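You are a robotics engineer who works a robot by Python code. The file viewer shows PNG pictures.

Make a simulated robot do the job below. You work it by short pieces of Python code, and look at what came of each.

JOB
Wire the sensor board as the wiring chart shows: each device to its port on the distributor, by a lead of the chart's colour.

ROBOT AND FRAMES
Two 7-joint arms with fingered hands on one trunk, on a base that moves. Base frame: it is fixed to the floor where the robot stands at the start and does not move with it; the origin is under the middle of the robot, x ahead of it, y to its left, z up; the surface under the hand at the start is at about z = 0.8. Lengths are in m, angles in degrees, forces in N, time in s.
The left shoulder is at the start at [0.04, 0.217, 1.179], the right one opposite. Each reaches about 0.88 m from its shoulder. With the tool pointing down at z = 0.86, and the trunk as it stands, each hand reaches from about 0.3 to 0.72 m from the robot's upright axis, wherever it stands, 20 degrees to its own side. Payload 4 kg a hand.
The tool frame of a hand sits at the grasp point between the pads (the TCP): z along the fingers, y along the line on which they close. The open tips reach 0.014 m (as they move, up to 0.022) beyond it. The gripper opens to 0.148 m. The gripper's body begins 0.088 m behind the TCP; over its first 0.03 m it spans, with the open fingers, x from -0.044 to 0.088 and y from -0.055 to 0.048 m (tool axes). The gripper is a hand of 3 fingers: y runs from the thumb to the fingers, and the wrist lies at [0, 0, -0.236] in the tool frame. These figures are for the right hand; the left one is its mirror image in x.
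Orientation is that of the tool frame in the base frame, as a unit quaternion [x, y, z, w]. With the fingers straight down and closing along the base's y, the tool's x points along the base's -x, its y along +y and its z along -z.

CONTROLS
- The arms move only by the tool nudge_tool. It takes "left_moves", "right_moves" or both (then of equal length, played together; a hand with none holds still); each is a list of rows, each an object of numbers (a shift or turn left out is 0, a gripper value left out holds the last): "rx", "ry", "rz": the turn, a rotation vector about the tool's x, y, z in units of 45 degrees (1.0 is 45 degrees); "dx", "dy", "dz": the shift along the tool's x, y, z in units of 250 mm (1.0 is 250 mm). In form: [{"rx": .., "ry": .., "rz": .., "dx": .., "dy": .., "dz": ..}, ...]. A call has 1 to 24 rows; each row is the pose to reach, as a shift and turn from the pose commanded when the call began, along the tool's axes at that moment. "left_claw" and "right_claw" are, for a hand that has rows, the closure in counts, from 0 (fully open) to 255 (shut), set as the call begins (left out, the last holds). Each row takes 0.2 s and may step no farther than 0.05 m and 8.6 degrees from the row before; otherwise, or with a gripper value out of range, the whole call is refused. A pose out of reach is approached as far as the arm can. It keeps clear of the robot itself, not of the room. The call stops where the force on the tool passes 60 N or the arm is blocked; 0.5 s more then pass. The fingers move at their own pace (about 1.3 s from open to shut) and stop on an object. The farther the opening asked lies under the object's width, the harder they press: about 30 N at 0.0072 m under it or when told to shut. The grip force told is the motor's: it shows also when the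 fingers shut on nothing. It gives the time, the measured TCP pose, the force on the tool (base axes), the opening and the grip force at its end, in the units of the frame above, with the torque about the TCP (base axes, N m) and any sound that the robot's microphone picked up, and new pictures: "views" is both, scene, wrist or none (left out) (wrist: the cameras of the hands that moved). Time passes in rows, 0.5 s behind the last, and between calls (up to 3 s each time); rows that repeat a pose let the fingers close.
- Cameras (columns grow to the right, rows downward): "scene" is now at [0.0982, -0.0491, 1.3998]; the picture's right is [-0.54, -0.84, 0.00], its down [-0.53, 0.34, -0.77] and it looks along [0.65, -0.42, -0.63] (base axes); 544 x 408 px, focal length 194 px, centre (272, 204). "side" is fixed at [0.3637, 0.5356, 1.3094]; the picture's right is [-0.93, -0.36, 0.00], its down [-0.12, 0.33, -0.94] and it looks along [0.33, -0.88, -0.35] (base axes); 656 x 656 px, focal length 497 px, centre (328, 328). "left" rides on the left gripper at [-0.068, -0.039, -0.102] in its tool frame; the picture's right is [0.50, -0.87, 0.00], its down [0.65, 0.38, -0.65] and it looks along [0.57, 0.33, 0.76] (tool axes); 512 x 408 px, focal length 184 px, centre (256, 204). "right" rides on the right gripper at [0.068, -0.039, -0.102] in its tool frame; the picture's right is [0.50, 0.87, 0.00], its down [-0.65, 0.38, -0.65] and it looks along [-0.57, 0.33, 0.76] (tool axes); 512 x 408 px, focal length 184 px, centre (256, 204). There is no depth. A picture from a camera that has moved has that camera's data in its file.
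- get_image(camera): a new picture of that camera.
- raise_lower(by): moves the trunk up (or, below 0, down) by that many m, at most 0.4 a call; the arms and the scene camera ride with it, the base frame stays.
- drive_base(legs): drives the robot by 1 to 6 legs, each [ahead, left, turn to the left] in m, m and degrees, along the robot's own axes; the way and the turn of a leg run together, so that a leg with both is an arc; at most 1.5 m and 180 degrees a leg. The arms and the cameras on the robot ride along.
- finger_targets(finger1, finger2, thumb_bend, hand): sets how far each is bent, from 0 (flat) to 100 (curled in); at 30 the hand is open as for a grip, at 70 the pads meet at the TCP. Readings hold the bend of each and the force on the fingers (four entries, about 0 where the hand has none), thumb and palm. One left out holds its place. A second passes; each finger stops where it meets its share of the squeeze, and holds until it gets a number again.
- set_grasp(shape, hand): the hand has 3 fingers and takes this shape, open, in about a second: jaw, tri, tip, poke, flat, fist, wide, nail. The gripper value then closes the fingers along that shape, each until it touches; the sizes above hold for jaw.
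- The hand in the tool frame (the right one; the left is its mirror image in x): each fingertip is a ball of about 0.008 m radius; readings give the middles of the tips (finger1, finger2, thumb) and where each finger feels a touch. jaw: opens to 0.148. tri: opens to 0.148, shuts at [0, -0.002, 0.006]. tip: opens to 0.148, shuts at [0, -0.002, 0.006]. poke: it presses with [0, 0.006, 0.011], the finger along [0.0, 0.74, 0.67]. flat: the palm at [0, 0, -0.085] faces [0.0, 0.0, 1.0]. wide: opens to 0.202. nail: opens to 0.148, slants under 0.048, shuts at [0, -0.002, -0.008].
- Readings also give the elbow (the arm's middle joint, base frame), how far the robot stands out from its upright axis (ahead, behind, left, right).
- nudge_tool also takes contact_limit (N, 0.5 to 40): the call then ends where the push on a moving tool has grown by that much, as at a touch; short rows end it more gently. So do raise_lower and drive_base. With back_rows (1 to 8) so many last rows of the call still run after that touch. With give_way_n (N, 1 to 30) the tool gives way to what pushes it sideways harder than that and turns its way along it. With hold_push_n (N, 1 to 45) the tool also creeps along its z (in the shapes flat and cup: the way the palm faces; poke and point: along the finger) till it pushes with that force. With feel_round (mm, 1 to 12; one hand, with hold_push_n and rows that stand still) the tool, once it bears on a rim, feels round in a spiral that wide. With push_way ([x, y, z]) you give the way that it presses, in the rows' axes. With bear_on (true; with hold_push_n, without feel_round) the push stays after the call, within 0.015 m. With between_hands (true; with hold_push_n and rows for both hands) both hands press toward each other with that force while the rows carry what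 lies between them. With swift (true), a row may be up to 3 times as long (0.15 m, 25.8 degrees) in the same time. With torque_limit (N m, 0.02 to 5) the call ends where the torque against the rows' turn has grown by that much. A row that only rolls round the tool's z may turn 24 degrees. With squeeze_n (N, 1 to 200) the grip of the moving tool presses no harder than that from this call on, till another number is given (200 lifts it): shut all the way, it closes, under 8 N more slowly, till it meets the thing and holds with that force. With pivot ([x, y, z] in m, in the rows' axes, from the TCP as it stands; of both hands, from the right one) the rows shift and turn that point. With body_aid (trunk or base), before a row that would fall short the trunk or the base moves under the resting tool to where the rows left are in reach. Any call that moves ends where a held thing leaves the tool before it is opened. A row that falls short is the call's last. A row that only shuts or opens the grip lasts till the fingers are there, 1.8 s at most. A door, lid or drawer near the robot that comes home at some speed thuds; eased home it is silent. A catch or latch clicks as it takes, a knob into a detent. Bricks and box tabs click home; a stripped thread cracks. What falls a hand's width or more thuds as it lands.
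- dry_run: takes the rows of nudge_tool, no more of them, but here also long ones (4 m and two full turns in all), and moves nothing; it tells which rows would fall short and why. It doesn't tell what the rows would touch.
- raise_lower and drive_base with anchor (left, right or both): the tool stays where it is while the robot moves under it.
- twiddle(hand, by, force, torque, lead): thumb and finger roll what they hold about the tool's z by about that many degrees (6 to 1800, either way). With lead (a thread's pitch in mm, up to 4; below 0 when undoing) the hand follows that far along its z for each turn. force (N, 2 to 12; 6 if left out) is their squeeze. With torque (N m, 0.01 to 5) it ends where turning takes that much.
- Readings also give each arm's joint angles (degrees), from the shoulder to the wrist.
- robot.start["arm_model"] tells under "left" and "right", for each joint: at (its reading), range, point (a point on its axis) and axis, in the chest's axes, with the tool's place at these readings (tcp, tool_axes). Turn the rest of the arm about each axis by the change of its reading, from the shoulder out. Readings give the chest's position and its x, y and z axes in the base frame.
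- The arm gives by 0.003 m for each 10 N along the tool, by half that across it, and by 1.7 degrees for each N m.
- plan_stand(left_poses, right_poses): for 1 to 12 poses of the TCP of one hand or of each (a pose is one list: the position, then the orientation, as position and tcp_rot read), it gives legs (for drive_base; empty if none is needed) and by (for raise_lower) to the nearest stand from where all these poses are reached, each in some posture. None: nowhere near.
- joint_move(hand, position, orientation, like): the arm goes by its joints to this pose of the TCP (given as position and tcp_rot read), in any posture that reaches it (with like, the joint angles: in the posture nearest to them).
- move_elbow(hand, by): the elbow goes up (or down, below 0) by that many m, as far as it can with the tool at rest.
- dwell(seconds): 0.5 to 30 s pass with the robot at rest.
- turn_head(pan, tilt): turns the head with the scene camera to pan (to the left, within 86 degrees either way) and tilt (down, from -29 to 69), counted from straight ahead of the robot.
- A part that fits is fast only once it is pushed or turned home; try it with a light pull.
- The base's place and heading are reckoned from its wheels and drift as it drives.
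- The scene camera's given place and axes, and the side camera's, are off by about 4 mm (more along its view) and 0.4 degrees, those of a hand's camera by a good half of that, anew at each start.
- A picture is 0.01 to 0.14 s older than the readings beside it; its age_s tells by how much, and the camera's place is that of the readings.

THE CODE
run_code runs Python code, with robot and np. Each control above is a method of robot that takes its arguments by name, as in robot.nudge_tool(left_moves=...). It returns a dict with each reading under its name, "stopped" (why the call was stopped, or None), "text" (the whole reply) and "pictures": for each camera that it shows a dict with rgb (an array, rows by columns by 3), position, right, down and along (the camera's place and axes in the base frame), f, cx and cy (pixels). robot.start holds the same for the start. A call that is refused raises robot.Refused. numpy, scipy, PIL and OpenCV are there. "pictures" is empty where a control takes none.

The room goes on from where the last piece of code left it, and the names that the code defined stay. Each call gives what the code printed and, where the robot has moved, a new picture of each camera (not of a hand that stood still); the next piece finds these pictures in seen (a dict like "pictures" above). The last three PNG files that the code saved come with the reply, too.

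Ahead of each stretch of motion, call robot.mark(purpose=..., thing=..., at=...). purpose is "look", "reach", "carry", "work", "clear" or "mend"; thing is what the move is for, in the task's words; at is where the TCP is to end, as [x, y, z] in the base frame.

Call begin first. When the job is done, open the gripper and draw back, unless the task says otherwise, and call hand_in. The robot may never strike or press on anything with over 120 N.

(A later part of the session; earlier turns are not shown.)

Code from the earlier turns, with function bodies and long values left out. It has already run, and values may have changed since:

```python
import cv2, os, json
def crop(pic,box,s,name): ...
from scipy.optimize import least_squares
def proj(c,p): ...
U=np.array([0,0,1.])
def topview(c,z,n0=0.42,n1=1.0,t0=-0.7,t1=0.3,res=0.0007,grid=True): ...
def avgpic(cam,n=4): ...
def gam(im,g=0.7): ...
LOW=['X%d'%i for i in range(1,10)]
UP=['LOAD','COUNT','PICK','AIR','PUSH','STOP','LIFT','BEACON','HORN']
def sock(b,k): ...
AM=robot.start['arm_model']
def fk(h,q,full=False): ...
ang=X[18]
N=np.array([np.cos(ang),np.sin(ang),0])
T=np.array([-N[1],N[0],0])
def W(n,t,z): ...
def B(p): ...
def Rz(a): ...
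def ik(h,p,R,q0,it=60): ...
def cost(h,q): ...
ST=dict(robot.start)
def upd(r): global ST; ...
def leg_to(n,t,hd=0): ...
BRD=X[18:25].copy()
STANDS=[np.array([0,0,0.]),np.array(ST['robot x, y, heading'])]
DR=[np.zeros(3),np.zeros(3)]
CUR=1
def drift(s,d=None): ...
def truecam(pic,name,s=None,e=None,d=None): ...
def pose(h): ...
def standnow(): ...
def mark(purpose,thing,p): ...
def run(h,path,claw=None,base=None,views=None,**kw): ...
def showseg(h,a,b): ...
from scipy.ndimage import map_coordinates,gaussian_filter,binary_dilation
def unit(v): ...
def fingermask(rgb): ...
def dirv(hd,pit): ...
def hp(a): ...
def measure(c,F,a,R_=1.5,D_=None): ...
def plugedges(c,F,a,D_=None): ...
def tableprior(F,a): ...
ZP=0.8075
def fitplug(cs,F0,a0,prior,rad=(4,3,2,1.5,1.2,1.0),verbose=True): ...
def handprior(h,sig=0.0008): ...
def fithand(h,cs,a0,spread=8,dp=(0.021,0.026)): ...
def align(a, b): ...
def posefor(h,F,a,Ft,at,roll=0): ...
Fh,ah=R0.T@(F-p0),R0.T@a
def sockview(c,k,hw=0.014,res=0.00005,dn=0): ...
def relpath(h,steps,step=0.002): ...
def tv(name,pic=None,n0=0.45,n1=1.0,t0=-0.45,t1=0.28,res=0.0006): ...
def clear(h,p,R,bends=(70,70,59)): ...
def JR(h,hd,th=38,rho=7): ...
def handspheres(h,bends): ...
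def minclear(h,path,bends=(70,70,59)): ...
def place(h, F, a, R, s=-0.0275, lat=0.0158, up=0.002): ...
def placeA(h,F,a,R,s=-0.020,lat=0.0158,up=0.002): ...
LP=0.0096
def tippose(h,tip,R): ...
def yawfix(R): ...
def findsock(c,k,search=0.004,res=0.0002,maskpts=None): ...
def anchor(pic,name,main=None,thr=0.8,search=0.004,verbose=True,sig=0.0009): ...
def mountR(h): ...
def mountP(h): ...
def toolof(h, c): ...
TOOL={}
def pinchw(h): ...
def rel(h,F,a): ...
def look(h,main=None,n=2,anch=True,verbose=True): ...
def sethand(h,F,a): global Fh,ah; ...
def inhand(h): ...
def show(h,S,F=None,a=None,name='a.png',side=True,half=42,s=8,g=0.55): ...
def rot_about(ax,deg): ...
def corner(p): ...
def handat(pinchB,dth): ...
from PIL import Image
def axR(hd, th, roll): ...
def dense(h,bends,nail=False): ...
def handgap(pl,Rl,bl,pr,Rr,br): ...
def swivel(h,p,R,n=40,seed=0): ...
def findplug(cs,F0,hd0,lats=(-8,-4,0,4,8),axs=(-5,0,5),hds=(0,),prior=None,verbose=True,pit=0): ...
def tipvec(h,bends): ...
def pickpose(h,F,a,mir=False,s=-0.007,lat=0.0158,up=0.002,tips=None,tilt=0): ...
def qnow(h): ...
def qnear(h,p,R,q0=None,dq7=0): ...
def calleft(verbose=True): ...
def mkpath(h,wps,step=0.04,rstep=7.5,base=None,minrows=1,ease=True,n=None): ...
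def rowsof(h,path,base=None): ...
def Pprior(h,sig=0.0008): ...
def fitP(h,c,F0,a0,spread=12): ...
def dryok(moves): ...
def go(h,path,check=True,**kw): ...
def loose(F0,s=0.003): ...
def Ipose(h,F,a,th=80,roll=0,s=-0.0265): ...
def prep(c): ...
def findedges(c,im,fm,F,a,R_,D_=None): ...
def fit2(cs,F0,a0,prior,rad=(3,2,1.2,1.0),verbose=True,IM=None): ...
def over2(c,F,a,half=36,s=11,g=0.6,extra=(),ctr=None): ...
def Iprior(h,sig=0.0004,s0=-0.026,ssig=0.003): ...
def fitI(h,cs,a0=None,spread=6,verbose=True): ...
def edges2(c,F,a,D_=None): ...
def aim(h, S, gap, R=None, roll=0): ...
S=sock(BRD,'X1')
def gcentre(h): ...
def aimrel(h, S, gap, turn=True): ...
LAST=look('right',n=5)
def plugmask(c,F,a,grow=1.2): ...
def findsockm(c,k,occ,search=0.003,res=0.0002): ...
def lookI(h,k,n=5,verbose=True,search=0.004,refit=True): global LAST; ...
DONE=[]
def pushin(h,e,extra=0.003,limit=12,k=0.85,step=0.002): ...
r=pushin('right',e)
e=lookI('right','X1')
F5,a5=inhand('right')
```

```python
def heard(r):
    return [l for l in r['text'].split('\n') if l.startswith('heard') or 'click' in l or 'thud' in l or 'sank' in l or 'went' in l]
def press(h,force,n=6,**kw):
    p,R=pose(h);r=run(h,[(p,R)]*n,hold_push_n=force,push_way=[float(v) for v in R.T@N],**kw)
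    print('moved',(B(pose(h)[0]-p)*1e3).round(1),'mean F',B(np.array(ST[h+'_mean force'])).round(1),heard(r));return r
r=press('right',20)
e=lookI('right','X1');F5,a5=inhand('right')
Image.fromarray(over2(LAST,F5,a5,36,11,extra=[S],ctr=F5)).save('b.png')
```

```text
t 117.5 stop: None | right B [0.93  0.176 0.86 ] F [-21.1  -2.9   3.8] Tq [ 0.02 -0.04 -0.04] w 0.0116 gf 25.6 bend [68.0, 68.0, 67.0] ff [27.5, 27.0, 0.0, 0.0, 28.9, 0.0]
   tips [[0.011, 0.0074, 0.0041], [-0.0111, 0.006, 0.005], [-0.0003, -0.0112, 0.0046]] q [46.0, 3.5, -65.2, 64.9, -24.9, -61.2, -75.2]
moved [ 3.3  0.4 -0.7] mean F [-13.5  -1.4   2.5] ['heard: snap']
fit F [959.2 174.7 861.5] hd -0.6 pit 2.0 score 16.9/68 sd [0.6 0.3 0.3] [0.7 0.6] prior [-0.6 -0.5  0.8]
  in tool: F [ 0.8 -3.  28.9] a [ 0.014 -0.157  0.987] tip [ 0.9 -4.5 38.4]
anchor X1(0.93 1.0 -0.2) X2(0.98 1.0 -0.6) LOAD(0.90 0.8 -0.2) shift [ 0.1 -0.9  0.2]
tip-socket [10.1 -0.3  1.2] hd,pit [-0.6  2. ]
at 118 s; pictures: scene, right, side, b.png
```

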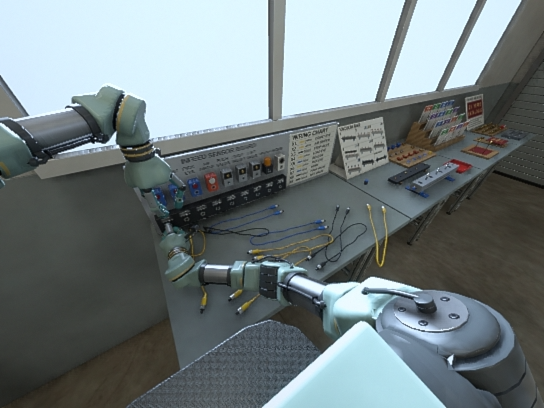

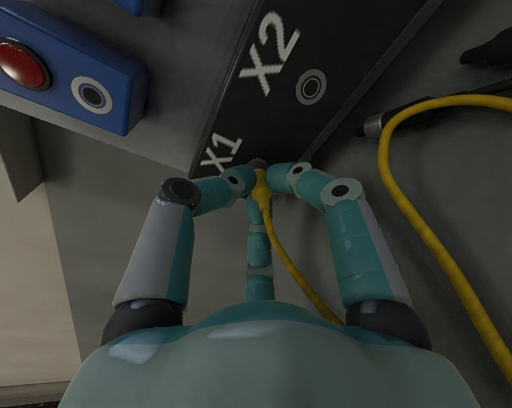

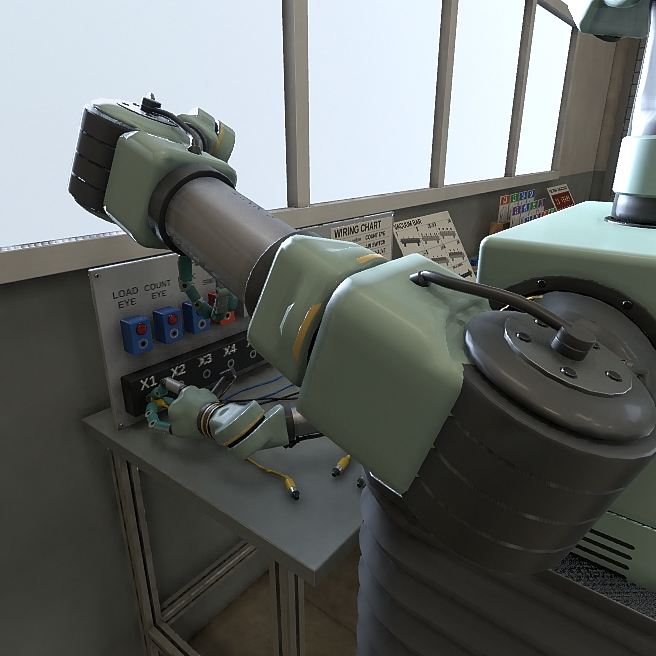

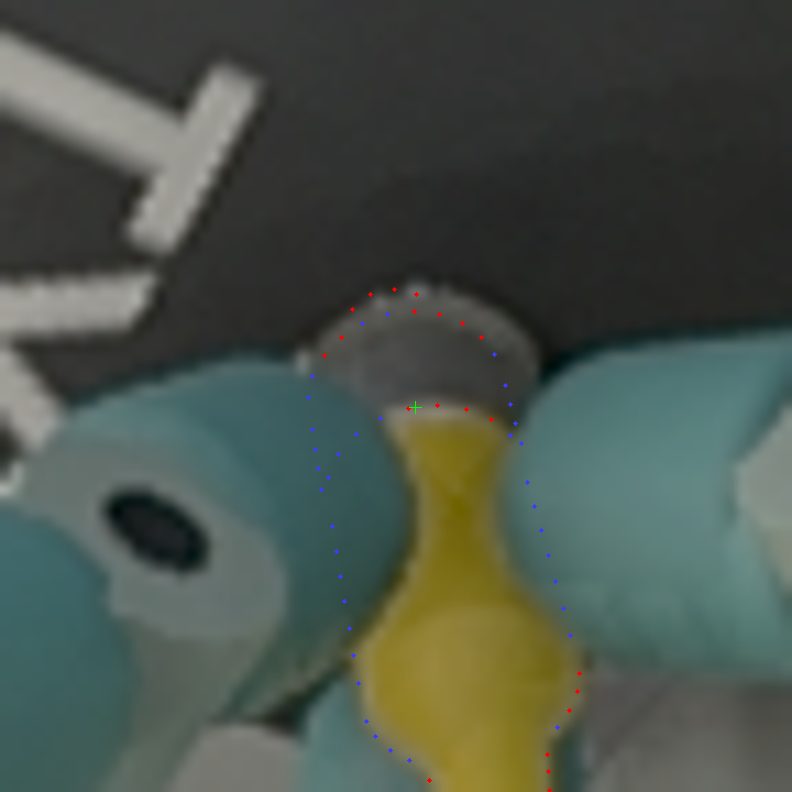

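```python
pa=TOOL['right'][0].copy()
r=run('right',relpath('right',[(-0.0035,0,0),],step=0.0012)+[relpath('right',[(-0.0035,0,0)],step=1)[-1]]);print(heard(r))
e=lookI('right','X1');print(B(TOOL['right'][0]-pa)*1e3)
```

```text
t 118.4 stop: None | right B [0.93  0.175 0.86 ] F [-14.6  -2.7   4.9] Tq [-0.02 -0.06  0.02] w 0.0116 gf 25.1 bend [68.0, 68.0, 67.0] ff [26.6, 26.4, 0.0, 0.0, 28.5, 0.0]
   tips [[0.011, 0.0074, 0.0041], [-0.0111, 0.006, 0.005], [-0.0003, -0.0112, 0.0046]] q [45.7, 3.7, -65.1, 65.4, -25.0, -61.5, -75.3]
[]
fit F [959.8 174.4 862.7] hd -1.6 pit 4.4 score 17.5/68 sd [0.6 0.3 0.3] [0.8 0.6] prior [0.1 0.1 0.5]
  in tool: F [ 0.9 -4.4 29.7] a [ 0.032 -0.197  0.98 ] tip [ 1.2 -6.3 39.1]
anchor X1(0.92 0.6 -0.2) X2(0.96 0.8 -0.6) LOAD(0.90 0.6 -0.2) shift [-0.  -0.6  0.2]
tip-socket [10.6 -0.4  2.8] hd,pit [-1.6  4.4]
[-0.422  0.208 -0.052]
at 118 s; pictures: scene, side
```

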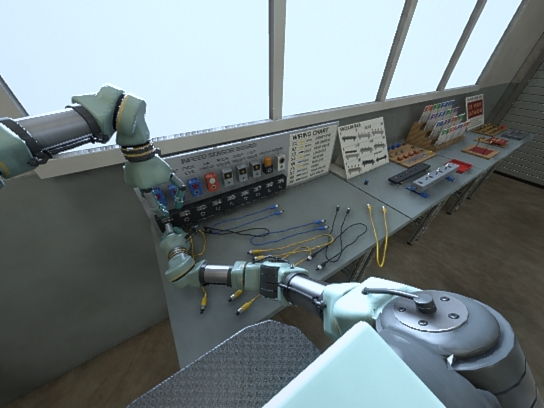

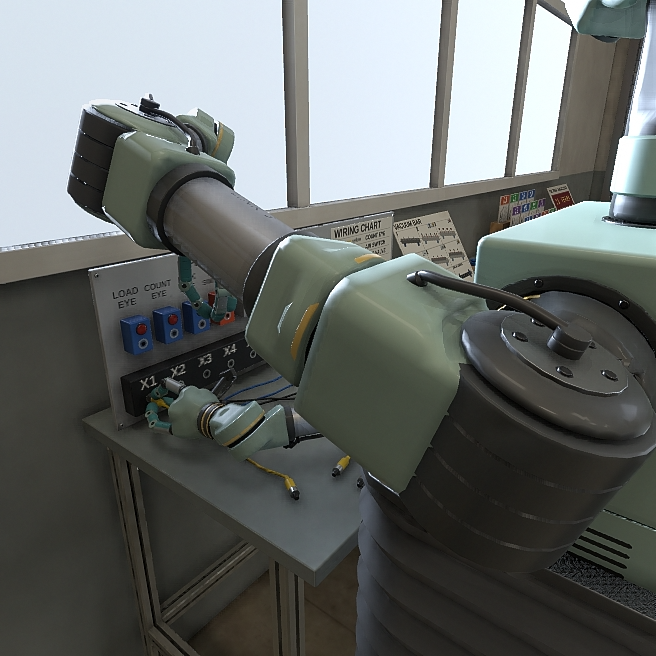

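```python
pth=relpath('right',[(-0.009,0,0)],step=0.003)
r=run('right',pth);print(heard(r))
e=lookI('right','X1');print(B(TOOL['right'][0]-pa)*1e3)
```

```text
t 119.5 stop: None | right B [0.929 0.175 0.861] F [ 7.2  0.3 -0.1] Tq [-0.03  0.    0.  ] w 0.0116 gf 25.1 bend [68.0, 68.0, 67.0] ff [23.3, 24.7, 0.1, 0.1, 23.9, 0.0]
   tips [[0.011, 0.0074, 0.0041], [-0.0111, 0.006, 0.005], [-0.0003, -0.0112, 0.0046]] q [45.2, 4.2, -64.8, 67.2, -24.6, -62.4, -75.9]
[]
fit F [959.3 172.8 863.3] hd -4.7 pit 6.7 score 19.7/68 sd [0.5 0.3 0.4] [0.9 0.7] prior [0.3 0.1 0.6]
  in tool: F [ 2.2 -5.3 29.2] a [ 0.086 -0.238  0.967] tip [ 3.  -7.6 38.5]
anchor X1(0.91 0.2 0.0) X2(0.98 0.8 -0.4) LOAD(0.90 0.2 -1.0) shift [-1.  -0.7  0.5]
tip-socket [ 9.1 -2.6  4. ] hd,pit [-4.7  6.7]
[-1.528 -0.277 -0.197]
at 120 s; pictures: scene, side
```

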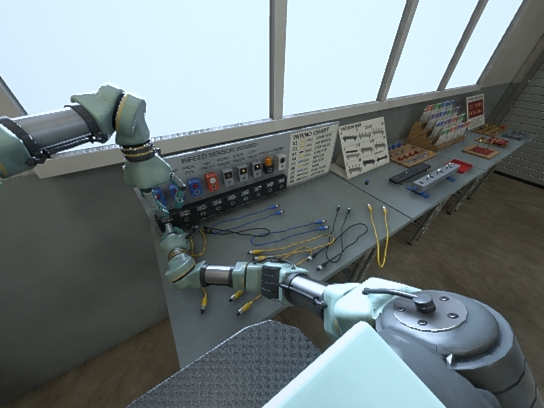

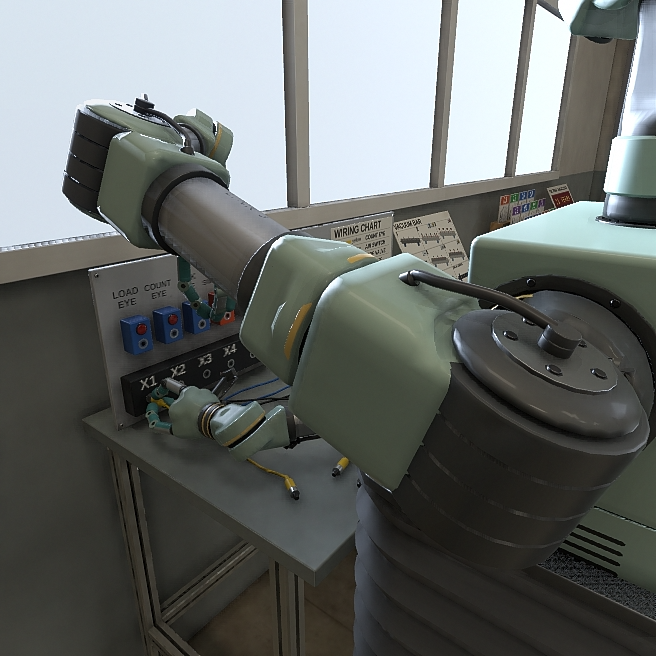

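```python
DONE.append('X1')
def release(h,wait,claw=198):
    p,R=pose(h);mark('clear','lead',wait[0])
    path=[(p,R)]+mkpath(h,[(p-0.02*N+0.002*U,R,0.012),(p-0.07*N+0.03*U,R,0.03),wait],step=0.045)
    return run(h,path,claw=claw)
WAIT=(W(0.74,-0.08,0.98),axR(15,80,0))
r=release('right',WAIT);print(heard(r))
Image.fromarray(tv('scene')).save('a.png')
cs=truecam(avgpic('side',3),'side');crop(gam(cs['rgb']),(100,300,340,540),4,'b.png')
```

```text
t 125.4 stop: None | right B [ 0.737 -0.082  0.98 ] F [-0.   0.4 -0.6] Tq [-0.01 -0.01 -0.01] w 0.0336 gf 0.1 bend [61.0, 61.0, 61.0] ff [0.0, 0.0, 0.0, 0.1, 0.0, 0.0]
   tips [[0.0216, 0.0113, 0.0063], [-0.021, 0.0127, 0.0064], [0.0, -0.0241, 0.0054]] q [28.3, 65.8, -49.8, 132.0, 0.6, -50.5, -88.6]
[]
at 125 s; pictures: scene, right, side, a.png, b.png
```

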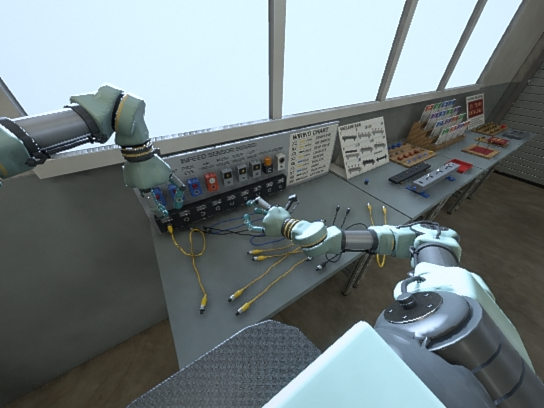

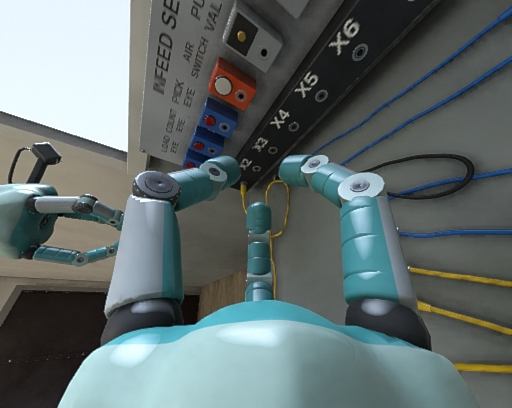

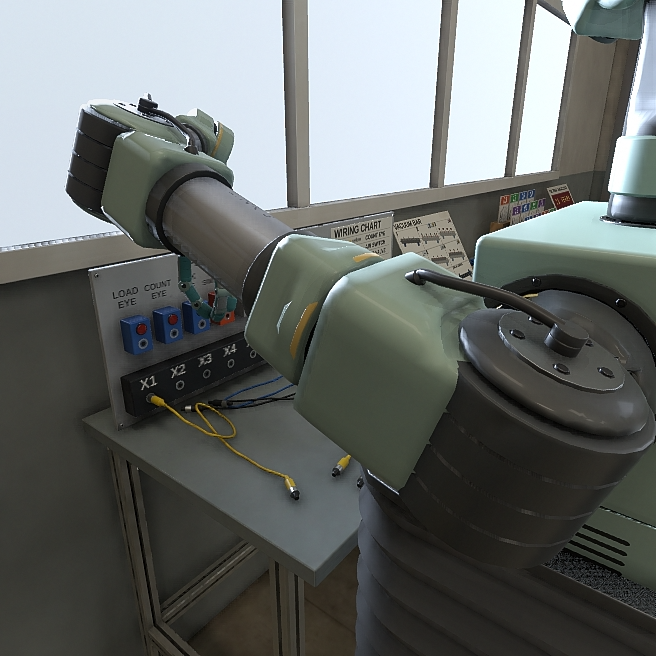

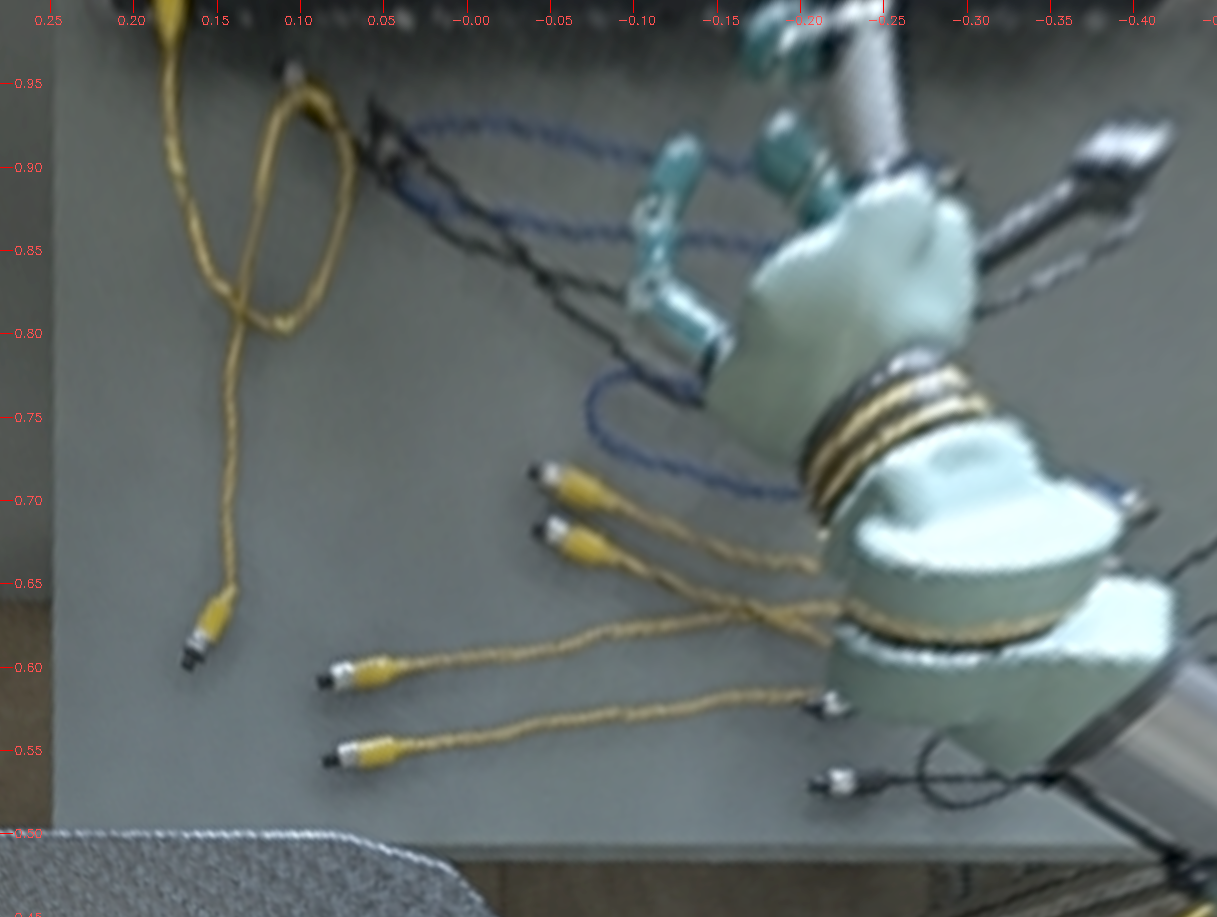

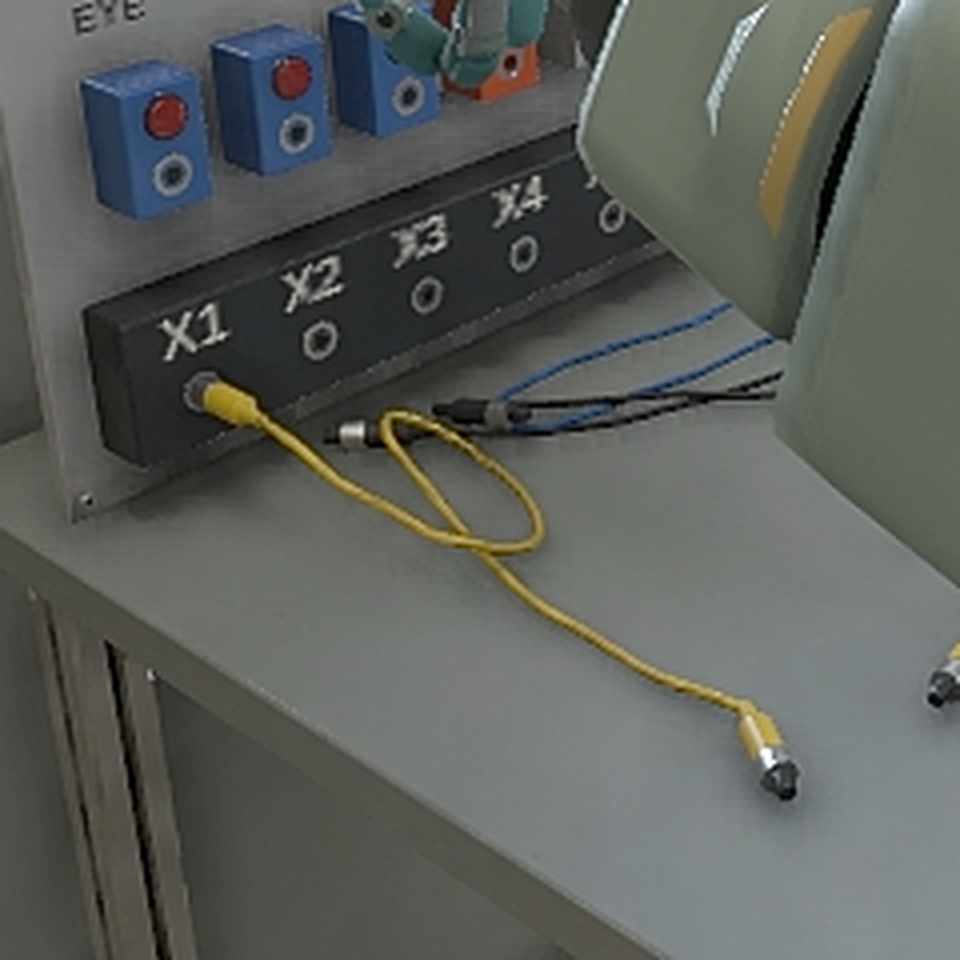

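```python
def chestat(n,t,hd,z=1.175):
    Rc=Rz(np.degrees(ang)+hd);return W(n,t,z)+Rc@np.array([0.0087,0.0007,0]),Rc
def reach(h,p,R,stand,seeds,verbose=True):
    c,Rc=chestat(*stand);best=None
    for s in seeds:
        q,ok=ik(h,Rc.T@(p-c),Rc.T@R,s,80)
        if ok and q[5]*s[5]>0 and (best is None or cost(h,q)>cost(h,best)):best=q
    if verbose:print(h,B(p).round(2),None if best is None else (best.round(0),round(cost(h,best)),B(c+Rc@fk(h,best,True)[2][3]).round(2)))
    return best
def SP_(hd):return [[95,0,-100,60,-110,100,np.clip(-65+hd,-170,170)],[85,10,-95,90,-125,100,np.clip(-45+hd,-170,170)],[100,20,-110,70,-100,90,np.clip(-55+hd,-170,170)]]
SI=[[45,5,-65,67,-24,-62,-76],[38,34,-67,120,-7,-66,-90],[50,25,-80,80,-10,-60,-60]]
st=(0.21,0.05,-20)
for F,hd,tl in((W(0.897,0.043,ZP),200,-8),(W(0.80,0.05,0.93),10,0),(W(0.716,-0.044,ZP),69,0),(W(0.591,0.079,ZP),100,0),(W(0.915,0.075,ZP),25,30)):
    p,R=pickpose('left',F,dirv(hd,0),tilt=tl);reach('left',p,R,st,SP_(hd+20));print(clear('left',p,R))
for k in('X2','X3','X4','X5','COUNT'):
    p,R=Ipose('right',sock(BRD,k),N);reach('right',p,R,st,SI)
p,R=Ipose('right',W(0.80,0.05,0.93),dirv(10,0));reach('right',p,R,st,SI)
print(leg_to(*st))
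```

```text
left [0.91 0.03 0.82] (array([  81.,   21.,  -99.,   53., -123.,   87.,  139.]), 33, array([0.69, 0.22, 1.12]))
{'dist': 2.3, 'dev': 24.4, 'plate': 38.3, 'table': 7.8}
left [0.79 0.06 0.94] (array([  94.,   37.,  -98.,   91., -119.,  103.,  -38.]), 45, array([0.68, 0.32, 1.2 ]))
{'dist': 139.2, 'dev': 67.8, 'plate': 105.5, 'table': 132.8}
left [ 0.7  -0.05  0.82] (array([  84.,   21., -105.,   93., -122.,   87.,   47.]), 42, array([0.69, 0.22, 1.13]))
{'dist': 173.0, 'dev': 169.5, 'plate': 207.8, 'table': 10.2}
left [0.58 0.07 0.82] (array([  84.,   36., -111.,  131., -137.,   89.,  102.]), 13, array([0.68, 0.32, 1.13]))
{'dist': 310.9, 'dev': 319.1, 'plate': 346.9, 'table': 10.2}
left [0.9  0.08 0.81] (array([  88.,   26., -119.,   79., -141.,   81.,   -2.]), 23, array([0.69, 0.25, 1.15]))
{'dist': 36.1, 'dev': 10.6, 'plate': 50.3, 'table': 0.2}
right [0.93 0.11 0.86] None
right [0.93 0.04 0.86] (array([ 57., -18., -91.,  44., -17., -53., -64.]), 5, array([ 0.49, -0.13,  0.99]))
right [ 0.93 -0.02  0.86] (array([ 57.,  -8., -89.,  54., -16., -52., -66.]), 15, array([ 0.49, -0.19,  0.99]))
right [ 0.93 -0.09  0.86] (array([ 59.,   1., -89.,  60., -17., -49., -66.]), 24, array([ 0.48, -0.25,  0.99]))
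right [0.93 0.11 0.97] None
right [0.77 0.04 0.93] (array([ 52.,   4., -88., 104.,   0., -81., -79.]), 27, array([ 0.45, -0.26,  0.95]))
[0.03135993334940516, -0.12670720123112214, -20.404142336541373]
at 125 s; pictures: none, as the robot has not moved
```

```python
def marg(h,q):
    if q is None:return -99
    lim=np.array(AM[h]['range']);return round(min(np.minimum(q-lim[:,0],lim[:,1]-q).min(),q[3]-15))
for st in[(0.215,0.05,-10),(0.215,0.10,-15),(0.215,0.10,-20),(0.215,0.14,-20),(0.215,0.14,-25),(0.215,0.18,-25),(0.215,0.18,-30),(0.215,0.0,-5)]:
    o=[]
    for F,hd,tl in((W(0.897,0.043,ZP),200,-8),(W(0.716,-0.044,ZP),69,0)):
        p,R=pickpose('left',F,dirv(hd,0),tilt=tl);q=reach('left',p,R,st,SP_(hd-st[2]),False);o.append((marg('left',q),None if q is None else round(q[3])))
    for k in('X2','X3','X4','COUNT','LOAD'):
        p,R=Ipose('right',sock(BRD,k),N);q=reach('right',p,R,st,SI+[[70,0,-110,50,-10,-60,-40]],False);o.append((k,marg('right',q),None if q is None else round(q[3])))
    print(st,o)
```

```text
(0.215, 0.05, -10) [(14, 29), (32, 83), ('X2', 8, 48), ('X3', 19, 61), ('X4', 29, 69), ('COUNT', 13, 67), ('LOAD', 1, 52)]
(0.215, 0.1, -15) [(13, 28), (31, 80), ('X2', 10, 51), ('X3', 20, 61), ('X4', 29, 67), ('COUNT', 14, 69), ('LOAD', 4, 57)]
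(0.215, 0.1, -20) [(29, 44), (36, 85), ('X2', 3, 43), ('X3', 14, 54), ('X4', 22, 61), ('COUNT', 8, 63), ('LOAD', -99, None)]
(0.215, 0.14, -20) [(14, 29), (31, 77), ('X2', 10, 51), ('X3', 19, 59), ('X4', 27, 63), ('COUNT', 14, 69), ('LOAD', 4, 58)]
(0.215, 0.14, -25) [(30, 45), (37, 83), ('X2', 2, 42), ('X3', 12, 51), ('X4', 20, 56), ('COUNT', 8, 62), ('LOAD', -99, None)]
(0.215, 0.18, -25) [(13, 28), (31, 73), ('X2', 9, 48), ('X3', 17, 54), ('X4', 24, 57), ('COUNT', 14, 67), ('LOAD', 4, 59)]
(0.215, 0.18, -30) [(28, 44), (38, 80), ('X2', 1, 39), ('X3', 10, 46), ('X4', 17, 48), ('COUNT', 7, 60), ('LOAD', -99, None)]
(0.215, 0.0, -5) [(11, 26), (33, 86), ('X2', 6, 43), ('X3', 18, 59), ('X4', 28, 70), ('COUNT', 11, 63), ('LOAD', -99, None)]
at 125 s; pictures: none, as the robot has not moved
```

```python
def newstand():
    global CUR
    R,t=drift(CUR);s=np.array(ST['robot x, y, heading'],float);c=np.r_[s[:2],0]
    STANDS.append(s);DR.append(np.r_[(R@c+t-c)[:2],DR[CUR][2]]);CUR=len(DR)-1
def localize(cams=('scene','left','right'),search=0.012,verbose=True,extra=()):
    pics={k:avgpic(k,3) for k in cams};d0=DR[CUR].copy()
    for it,se in enumerate((search,0.005)):
        ob=[]
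        for nm,pic in pics.items():
            c=truecam(pic,nm);fm=fingermask(c['rgb']) if nm!='scene' else None
            for k in LOW+UP:
                if k in DONE:continue
                v=sock(BRD,k)-c['position']
                if v@N<0.3*np.linalg.norm(v):continue
                f=findsock(c,k,se)
                if f and f[1]>(0.72 if nm=='scene' else 0.8):ob.append((nm,k,f))
        def fn(d):
            cs_={nm:truecam(pics[nm],nm,d=d) for nm in pics}
            return np.concatenate([(proj(cs_[nm],sock(BRD,k))-f[0])/(0.3 if nm=='scene' else 0.5) for nm,k,f in ob]+[(d-d0)/[0.008,0.008,0.012]])
        r=least_squares(fn,DR[CUR],x_scale=1e-3,loss='soft_l1');DR[CUR]=r.x
    if verbose:
        sdv=np.sqrt(np.diag(np.linalg.pinv(r.jac.T@r.jac)))
        print('drift',(DR[CUR]*1e3).round(1),'change',((DR[CUR]-d0)*1e3).round(1),'sd',(sdv*1e3).round(1),'rms %.2f'%np.sqrt(np.mean(r.fun**2)))
        print(' '.join('%s:%s(%.2f %.1f %.1f)'%(nm[0],k,f[1],f[2]@T*1e3,f[2][2]*1e3) for nm,k,f in ob))
    return pics
def drive(n,t,hd,**kw):
    R,tt=drift(CUR);q=B(R.T@(W(n,t,0)-tt));r=upd(robot.drive_base(legs=[leg_to(q[0],q[1],hd-np.degrees(DR[CUR][2]))],**kw));newstand()
    c,Rc=standnow();print('stop',r['stopped'],'chest',B(c),'hd',round(hp(Rc[:,0])[0],1),heard(r));return r
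pgK,_=pickpose('left',W(0.897,0.043,ZP),dirv(200,0))
mark('reach','black lead for X3',pgK)
r=drive(0.213,0.05,-14)
pics=localize()
```

```text
stop None chest [0.22  0.047 1.175] hd -14.0 []
drift [-5.   2.5 -5.5] change [-0.6  2.1  0.7] sd [0.8 1.5 2.2] rms 0.62
s:X2(0.87 0.2 0.2) s:X3(0.94 0.2 -0.2) s:X4(0.88 -0.2 -0.2) s:X5(0.91 0.2 -0.6) s:X6(0.82 0.0 0.6) s:X7(0.83 -1.0 0.4) s:X8(0.86 -1.2 -0.8) s:X9(0.76 1.4 -1.0) s:LOAD(0.94 0.2 0.0) s:COUNT(0.89 0.2 0.0) s:PICK(0.96 -0.2 0.0) s:AIR(0.92 0.0 -0.2) s:PUSH(0.96 -0.4 -0.4) s:STOP(0.97 -0.2 -0.4) s:BEACON(0.92 -1.4 -1.0) s:HORN(0.97 -0.8 -0.6) l:X2(0.95 1.8 0.6) l:X3(0.93 1.4 0.6) r:X2(0.89 -0.4 1.2) r:X3(0.85 0.4 1.0) r:X4(0.94 0.0 0.6) r:X5(0.92 -0.4 0.6) r:X6(0.96 -0.2 0.4) r:X7(0.95 -0.4 0.4) r:X8(0.96 -0.2 0.4) r:X9(0.96 -0.4 0.2) r:LIFT(0.99 -0.2 0.6) r:BEACON(0.95 -0.6 0.6) r:HORN(0.98 -0.6 0.6)
at 128 s; pictures: scene, right, left, side
```

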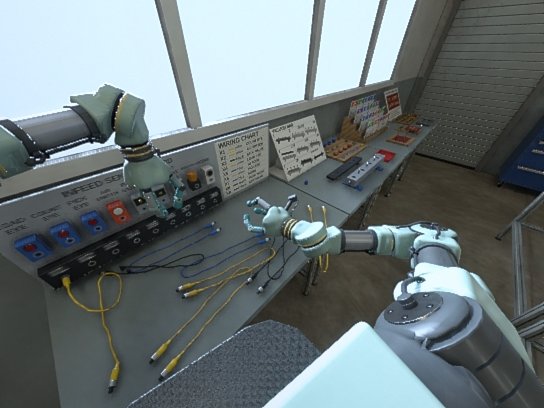

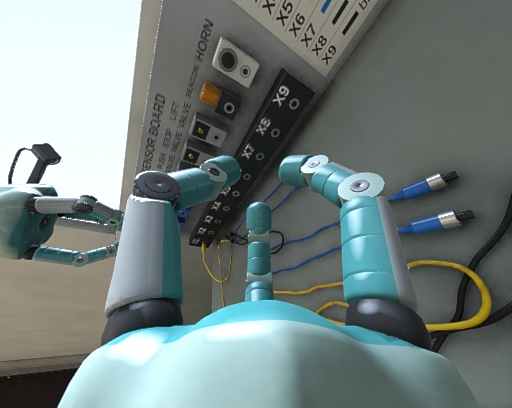

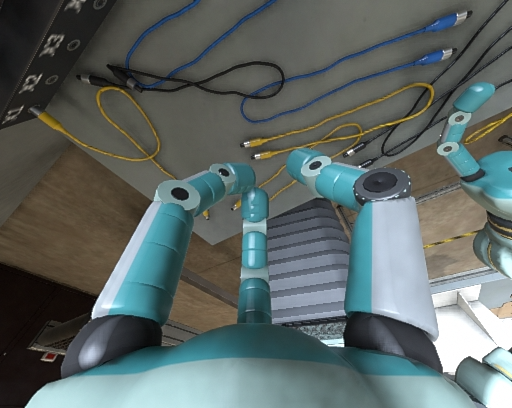

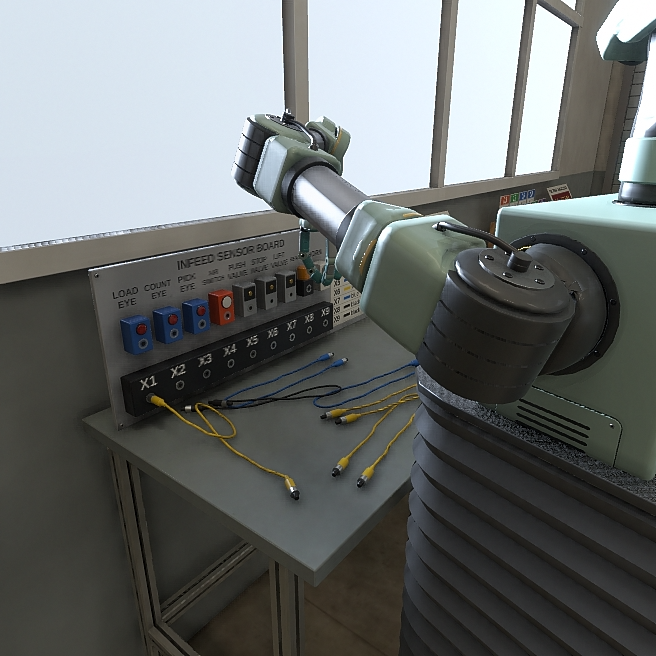

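```python
Lp_=avgpic('left',6);Sp_=avgpic('side',6);cl=truecam(Lp_,'left');cs=truecam(Sp_,'side')
a_=gam(topview(cl,0.809,0.80,0.98,-0.06,0.16,0.0003),0.55);b_=gam(topview(cs,0.809,0.80,0.98,-0.06,0.16,0.0003),0.55)
Image.fromarray(np.hstack([a_,b_])).save('a.png')
Image.fromarray(gam(topview(cl,0.805,0.47,0.98,-0.6,0.25,0.0007),0.7)).save('b.png')
```

```text
at 128 s; pictures: a.png, b.png
```

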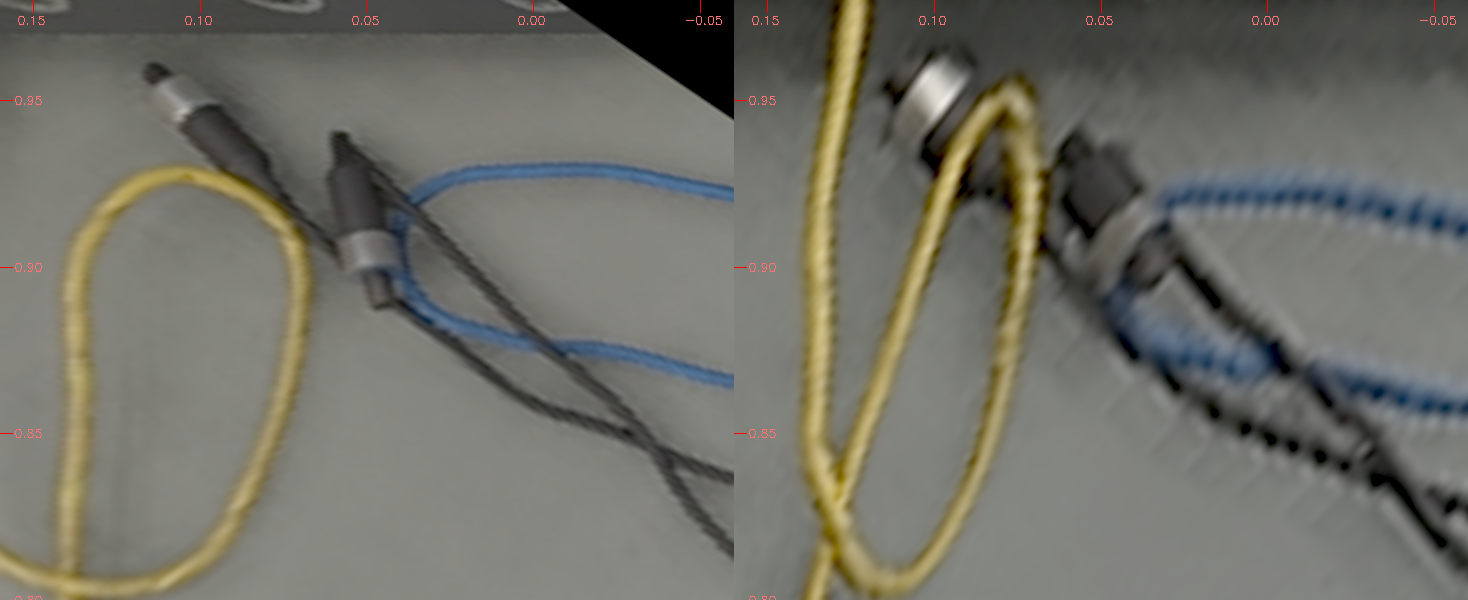

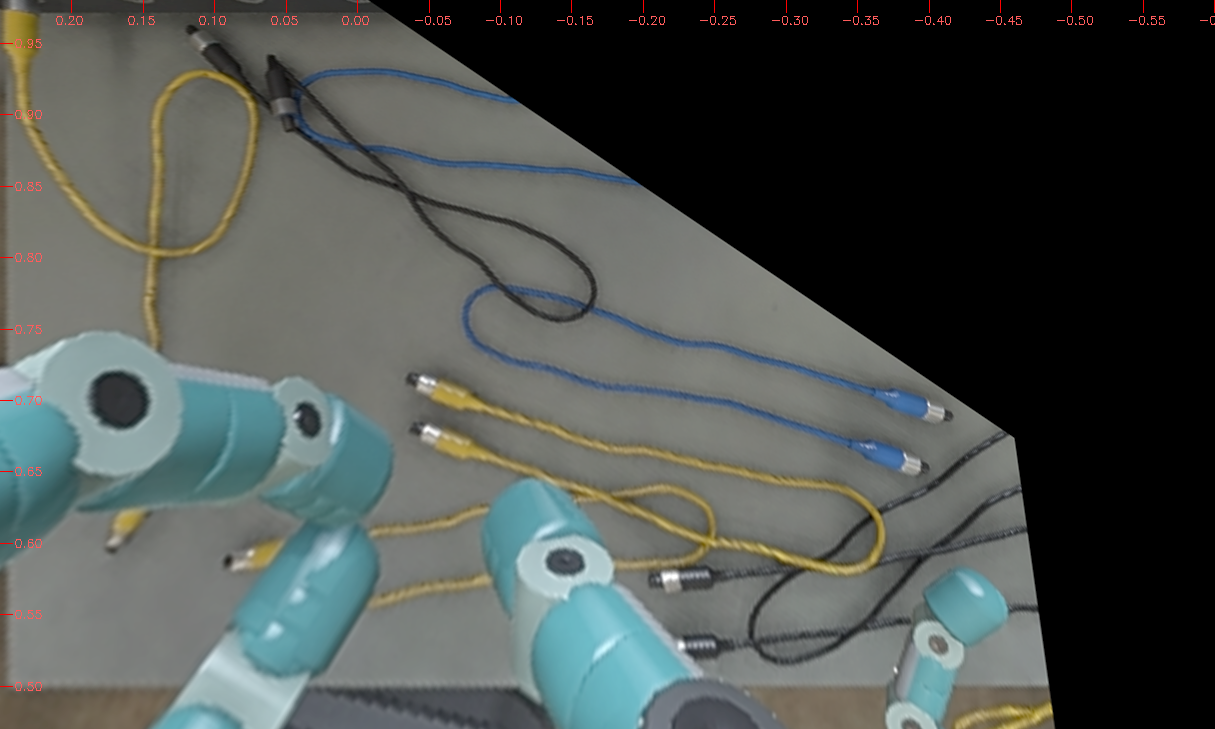

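```python
def tailprior(F,a):return np.array([((F-0.032*a)[2]-0.8075)/0.002])
out=[]
IM=[prep(cl),prep(cs)]
for z in(0.809,0.812,0.815):
    for dh in(-6,0,6):
        for dn in(-0.003,0,0.003):
            F=W(0.899+dn,0.047-0.6*(z-0.809),z);a=dirv(193+dh,np.degrees((z-0.8075)/0.032))
            out.append(fit2([cl,cs],F,a,tailprior,rad=(2,1.2),verbose=False,IM=IM))
out.sort(key=lambda t:-t[2]);print([(B(o[0]).round(4),np.round(hp(o[1])),round(o[2],1)) for o in out[:4]])
FK,aK,_=fit2([cl,cs],out[0][0],out[0][1],tailprior,rad=(1.2,1.0))
Image.fromarray(np.hstack([over2(cl,FK,aK,28,12,0.5),over2(cs,FK,aK,28,12,0.5)])).save('a.png')
```

```text
[(array([0.896, 0.045, 0.813]), array([-162.,    8.]), np.float64(85.0)), (array([0.896, 0.044, 0.814]), array([-162.,    8.]), np.float64(84.9)), (array([0.896, 0.044, 0.814]), array([-162.,    7.]), np.float64(84.0)), (array([0.896, 0.043, 0.816]), array([-160.,   12.]), np.float64(79.2))]
fit F [896.   44.4 813.9] hd -161.8 pit 7.9 score 88.3/136 sd [0.2 0.2 0.4] [0.6 0.7] prior [1.]
at 128 s; pictures: a.png
```

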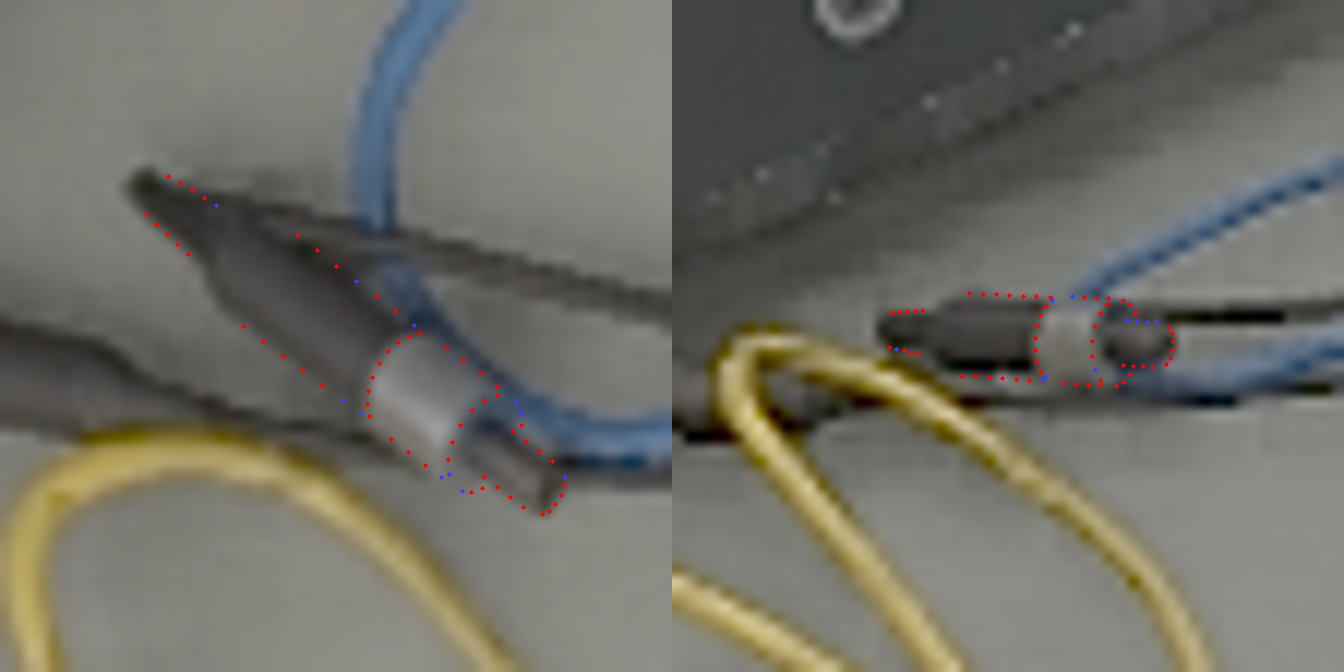

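```python
def hdof(h):
    R=pose(h)[1];return hp(R[:,0]*(1 if h=='right' else -1))[0]
def handhd(h='left'):
    # unwrapped heading of the picking hand
    x=hdof(h);g=hp(standnow()[1][:,0])[0]+qnow(h)[6]+50
    return x+360*np.round((g-x)/360)
def turnway(h,ps,hd1,tilt1=0,hd0=None):
    hd0=handhd(h) if hd0 is None else hd0;P_=np.array([pose(h)[0]]+list(ps));s=np.r_[0,np.cumsum(np.linalg.norm(np.diff(P_,axis=0),axis=1))];s=s[1:]/s[-1]
    return [(p,JR(h,hd0+(hd1-hd0)*u,tilt1*u,0)) for p,u in zip(ps,s)]
print(handhd(),B(pose('left')[0]),B(pose('right')[0]))
pg,Rg=pickpose('left',FK,aK,s=-0.0075,lat=0.018,up=0.0015,tilt=-9);print(clear('left',pg,Rg,(69.3,69.3,57)))
ph=pg+0.05*U-0.012*N
p0=pose('left')[0];wps=turnway('left',[p0+(ph-p0)*0.35+0.01*U,p0+(ph-p0)*0.7+0.015*U-0.02*N,ph],198.2,-9)
path=mkpath('left',wps,step=0.04,rstep=18);print(len(path),minclear('left',path,(69.3,69.3,57)))
mark('reach','black lead for X3',pg)
r=go('left',path,swift=True)
if r:
    LAST=look('left',anch=True,n=4);F1,a1,_=fit2([LAST,cs],FK,aK,tailprior,rad=(3,2,1.2,1.0));print(rel('left',F1,a1))
    Image.fromarray(over2(LAST,F1,a1,50,9,0.5)).save('a.png')
```

```text
-3.915456304858719 [ 0.765 -0.107  1.07 ] [ 0.675 -0.33   0.981]
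{'dist': 2.9, 'dev': 23.0, 'plate': 38.9, 'table': 12.3}
13 {'dist': 15.8, 'dev': 22.4, 'plate': 50.9, 'table': 62.3}
every row is in reach
left fingertips at the last pose, as now bent (base frame): [[0.861, -0.243, 0.864], [0.877, -0.244, 0.867], [0.869, -0.207, 0.865]]
t 130.7 stop: None | left B [0.895 0.033 0.87 ] F [0.3 0.4 0.3] Tq [-0.03  0.   -0.01] w 0.0218 gf 0.1 bend [69.0, 69.0, 57.0] ff [0.0, 0.1, 0.0, 0.1, 0.1, 0.0]
   tips [[-0.0083, 0.0041, 0.0055], [0.0079, 0.0052, 0.006], [0.0004, -0.0322, 0.0058]] q [82.6, 15.1, -88.0, 55.4, -135.6, 100.3, 132.5]
anchor X3(0.97 0.2 1.0) X4(0.96 -0.2 1.0) X6(0.96 -0.6 1.2) shift [ 0.2  0.1 -1.1]
fit F [895.6  44.  814. ] hd -162.7 pit 8.6 score 84.2/136 sd [0.3 0.2 0.5] [0.4 0.8] prior [0.9]
[[ 19.5  16.6  47.1]
 [  3.8  17.4  51.5]
 [ 11.7 -19.9  49.5]]
at 131 s; pictures: scene, left, side, a.png
```

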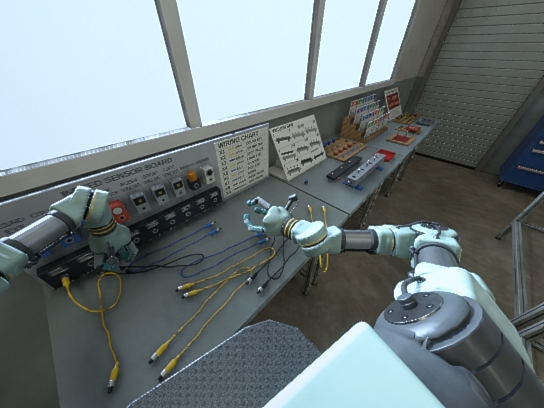

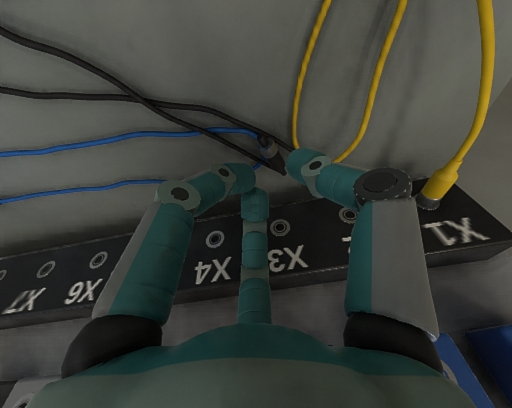

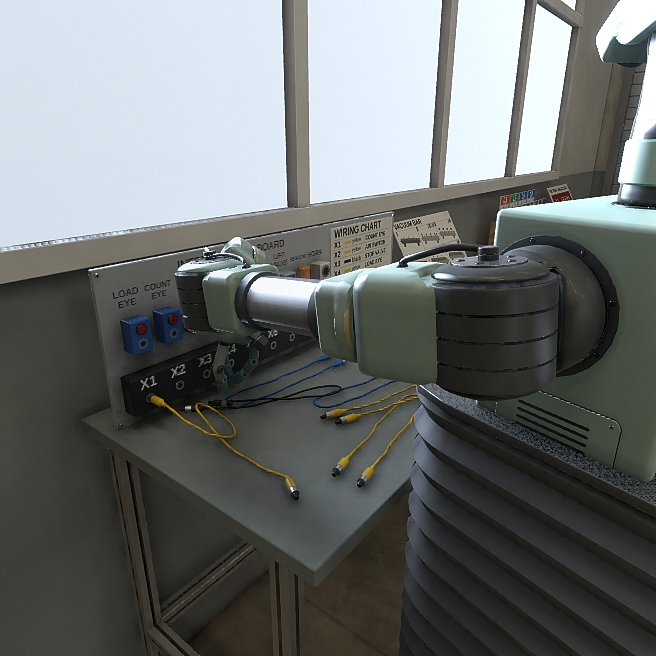

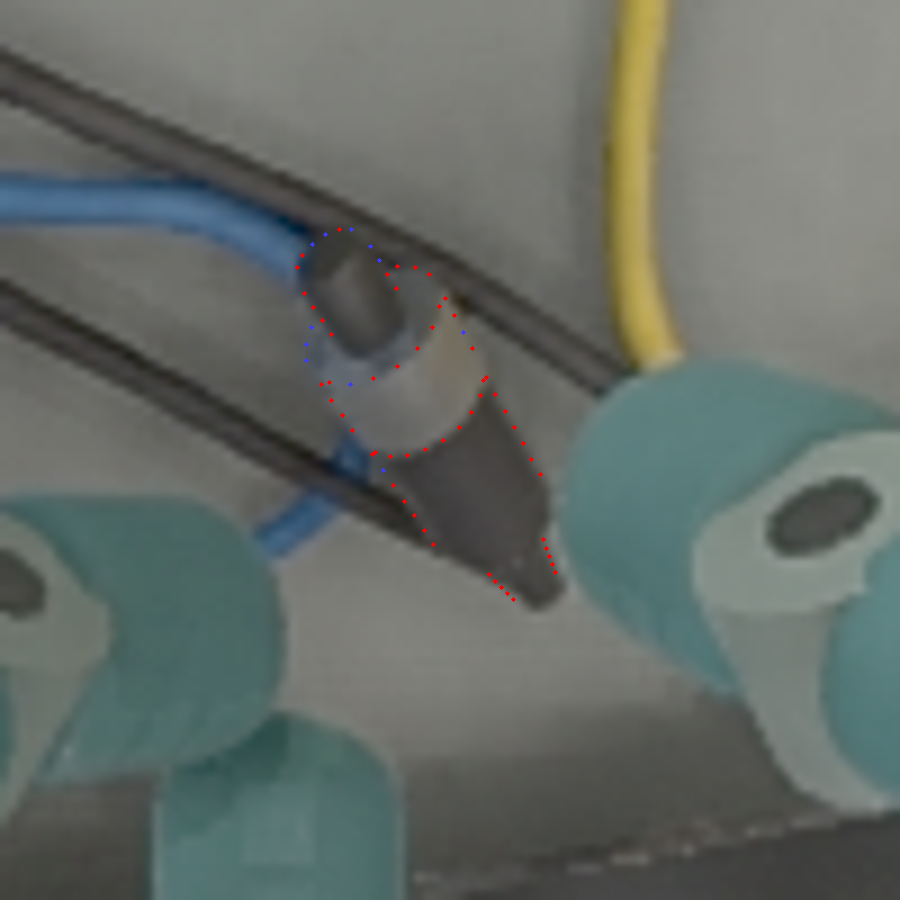

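```python
def toread(h,p):return p-(TOOL[h][0]-pose(h)[0])
pg,Rg=pickpose('left',F1,a1,s=-0.0085,lat=0.0178,up=0.0012,tilt=-9);pg=toread('left',pg)
r=run('left',mkpath('left',[(pg+0.015*U-0.001*N,Rg),(pg,Rg,0.005)],step=0.015),contact_limit=5);print(ST.get('left_touch'))
LAST=look('left',anch=True,n=3);F2,a2,_=fit2([LAST],F1,a1,loose(F1,0.001),rad=(3,2,1.2,1.0));print(rel('left',F2,a2))
Image.fromarray(over2(LAST,F2,a2,50,9,0.5)).save('a.png')
```

```text
t 133.4 stop: None | left B [0.907 0.035 0.82 ] F [ 0.6 -0.8  0.2] Tq [ 0.   -0.01  0.01] w 0.0216 gf 0.0 bend [70.0, 69.0, 57.0] ff [0.0, 0.1, 0.0, 0.0, 0.1, 0.1]
   tips [[-0.0083, 0.0041, 0.0055], [0.0079, 0.0052, 0.006], [0.0004, -0.0322, 0.0058]] q [77.9, 12.2, -87.1, 46.4, -135.4, 93.4, 129.3]
[[-0.0049, -0.0011, 0.0089], [0.009, -0.0023, 0.0092], None]
anchor X3(0.92 0.4 0.6) X4(0.97 0.2 0.8) X6(0.97 0.2 1.0) shift [ 0.1 -0.2 -0.8]
fit F [895.5  42.8 813.9] hd -161.5 pit 5.8 score 39.2/68 sd [0.6 0.2 0.7] [0.4 0.9] prior [-0.4 -1.1 -0.1]
[[ -1.   17.   -0.7]
 [-16.7  18.5   3. ]
 [-10.3 -19.1   1.2]]
at 133 s; pictures: scene, left, side, a.png
```

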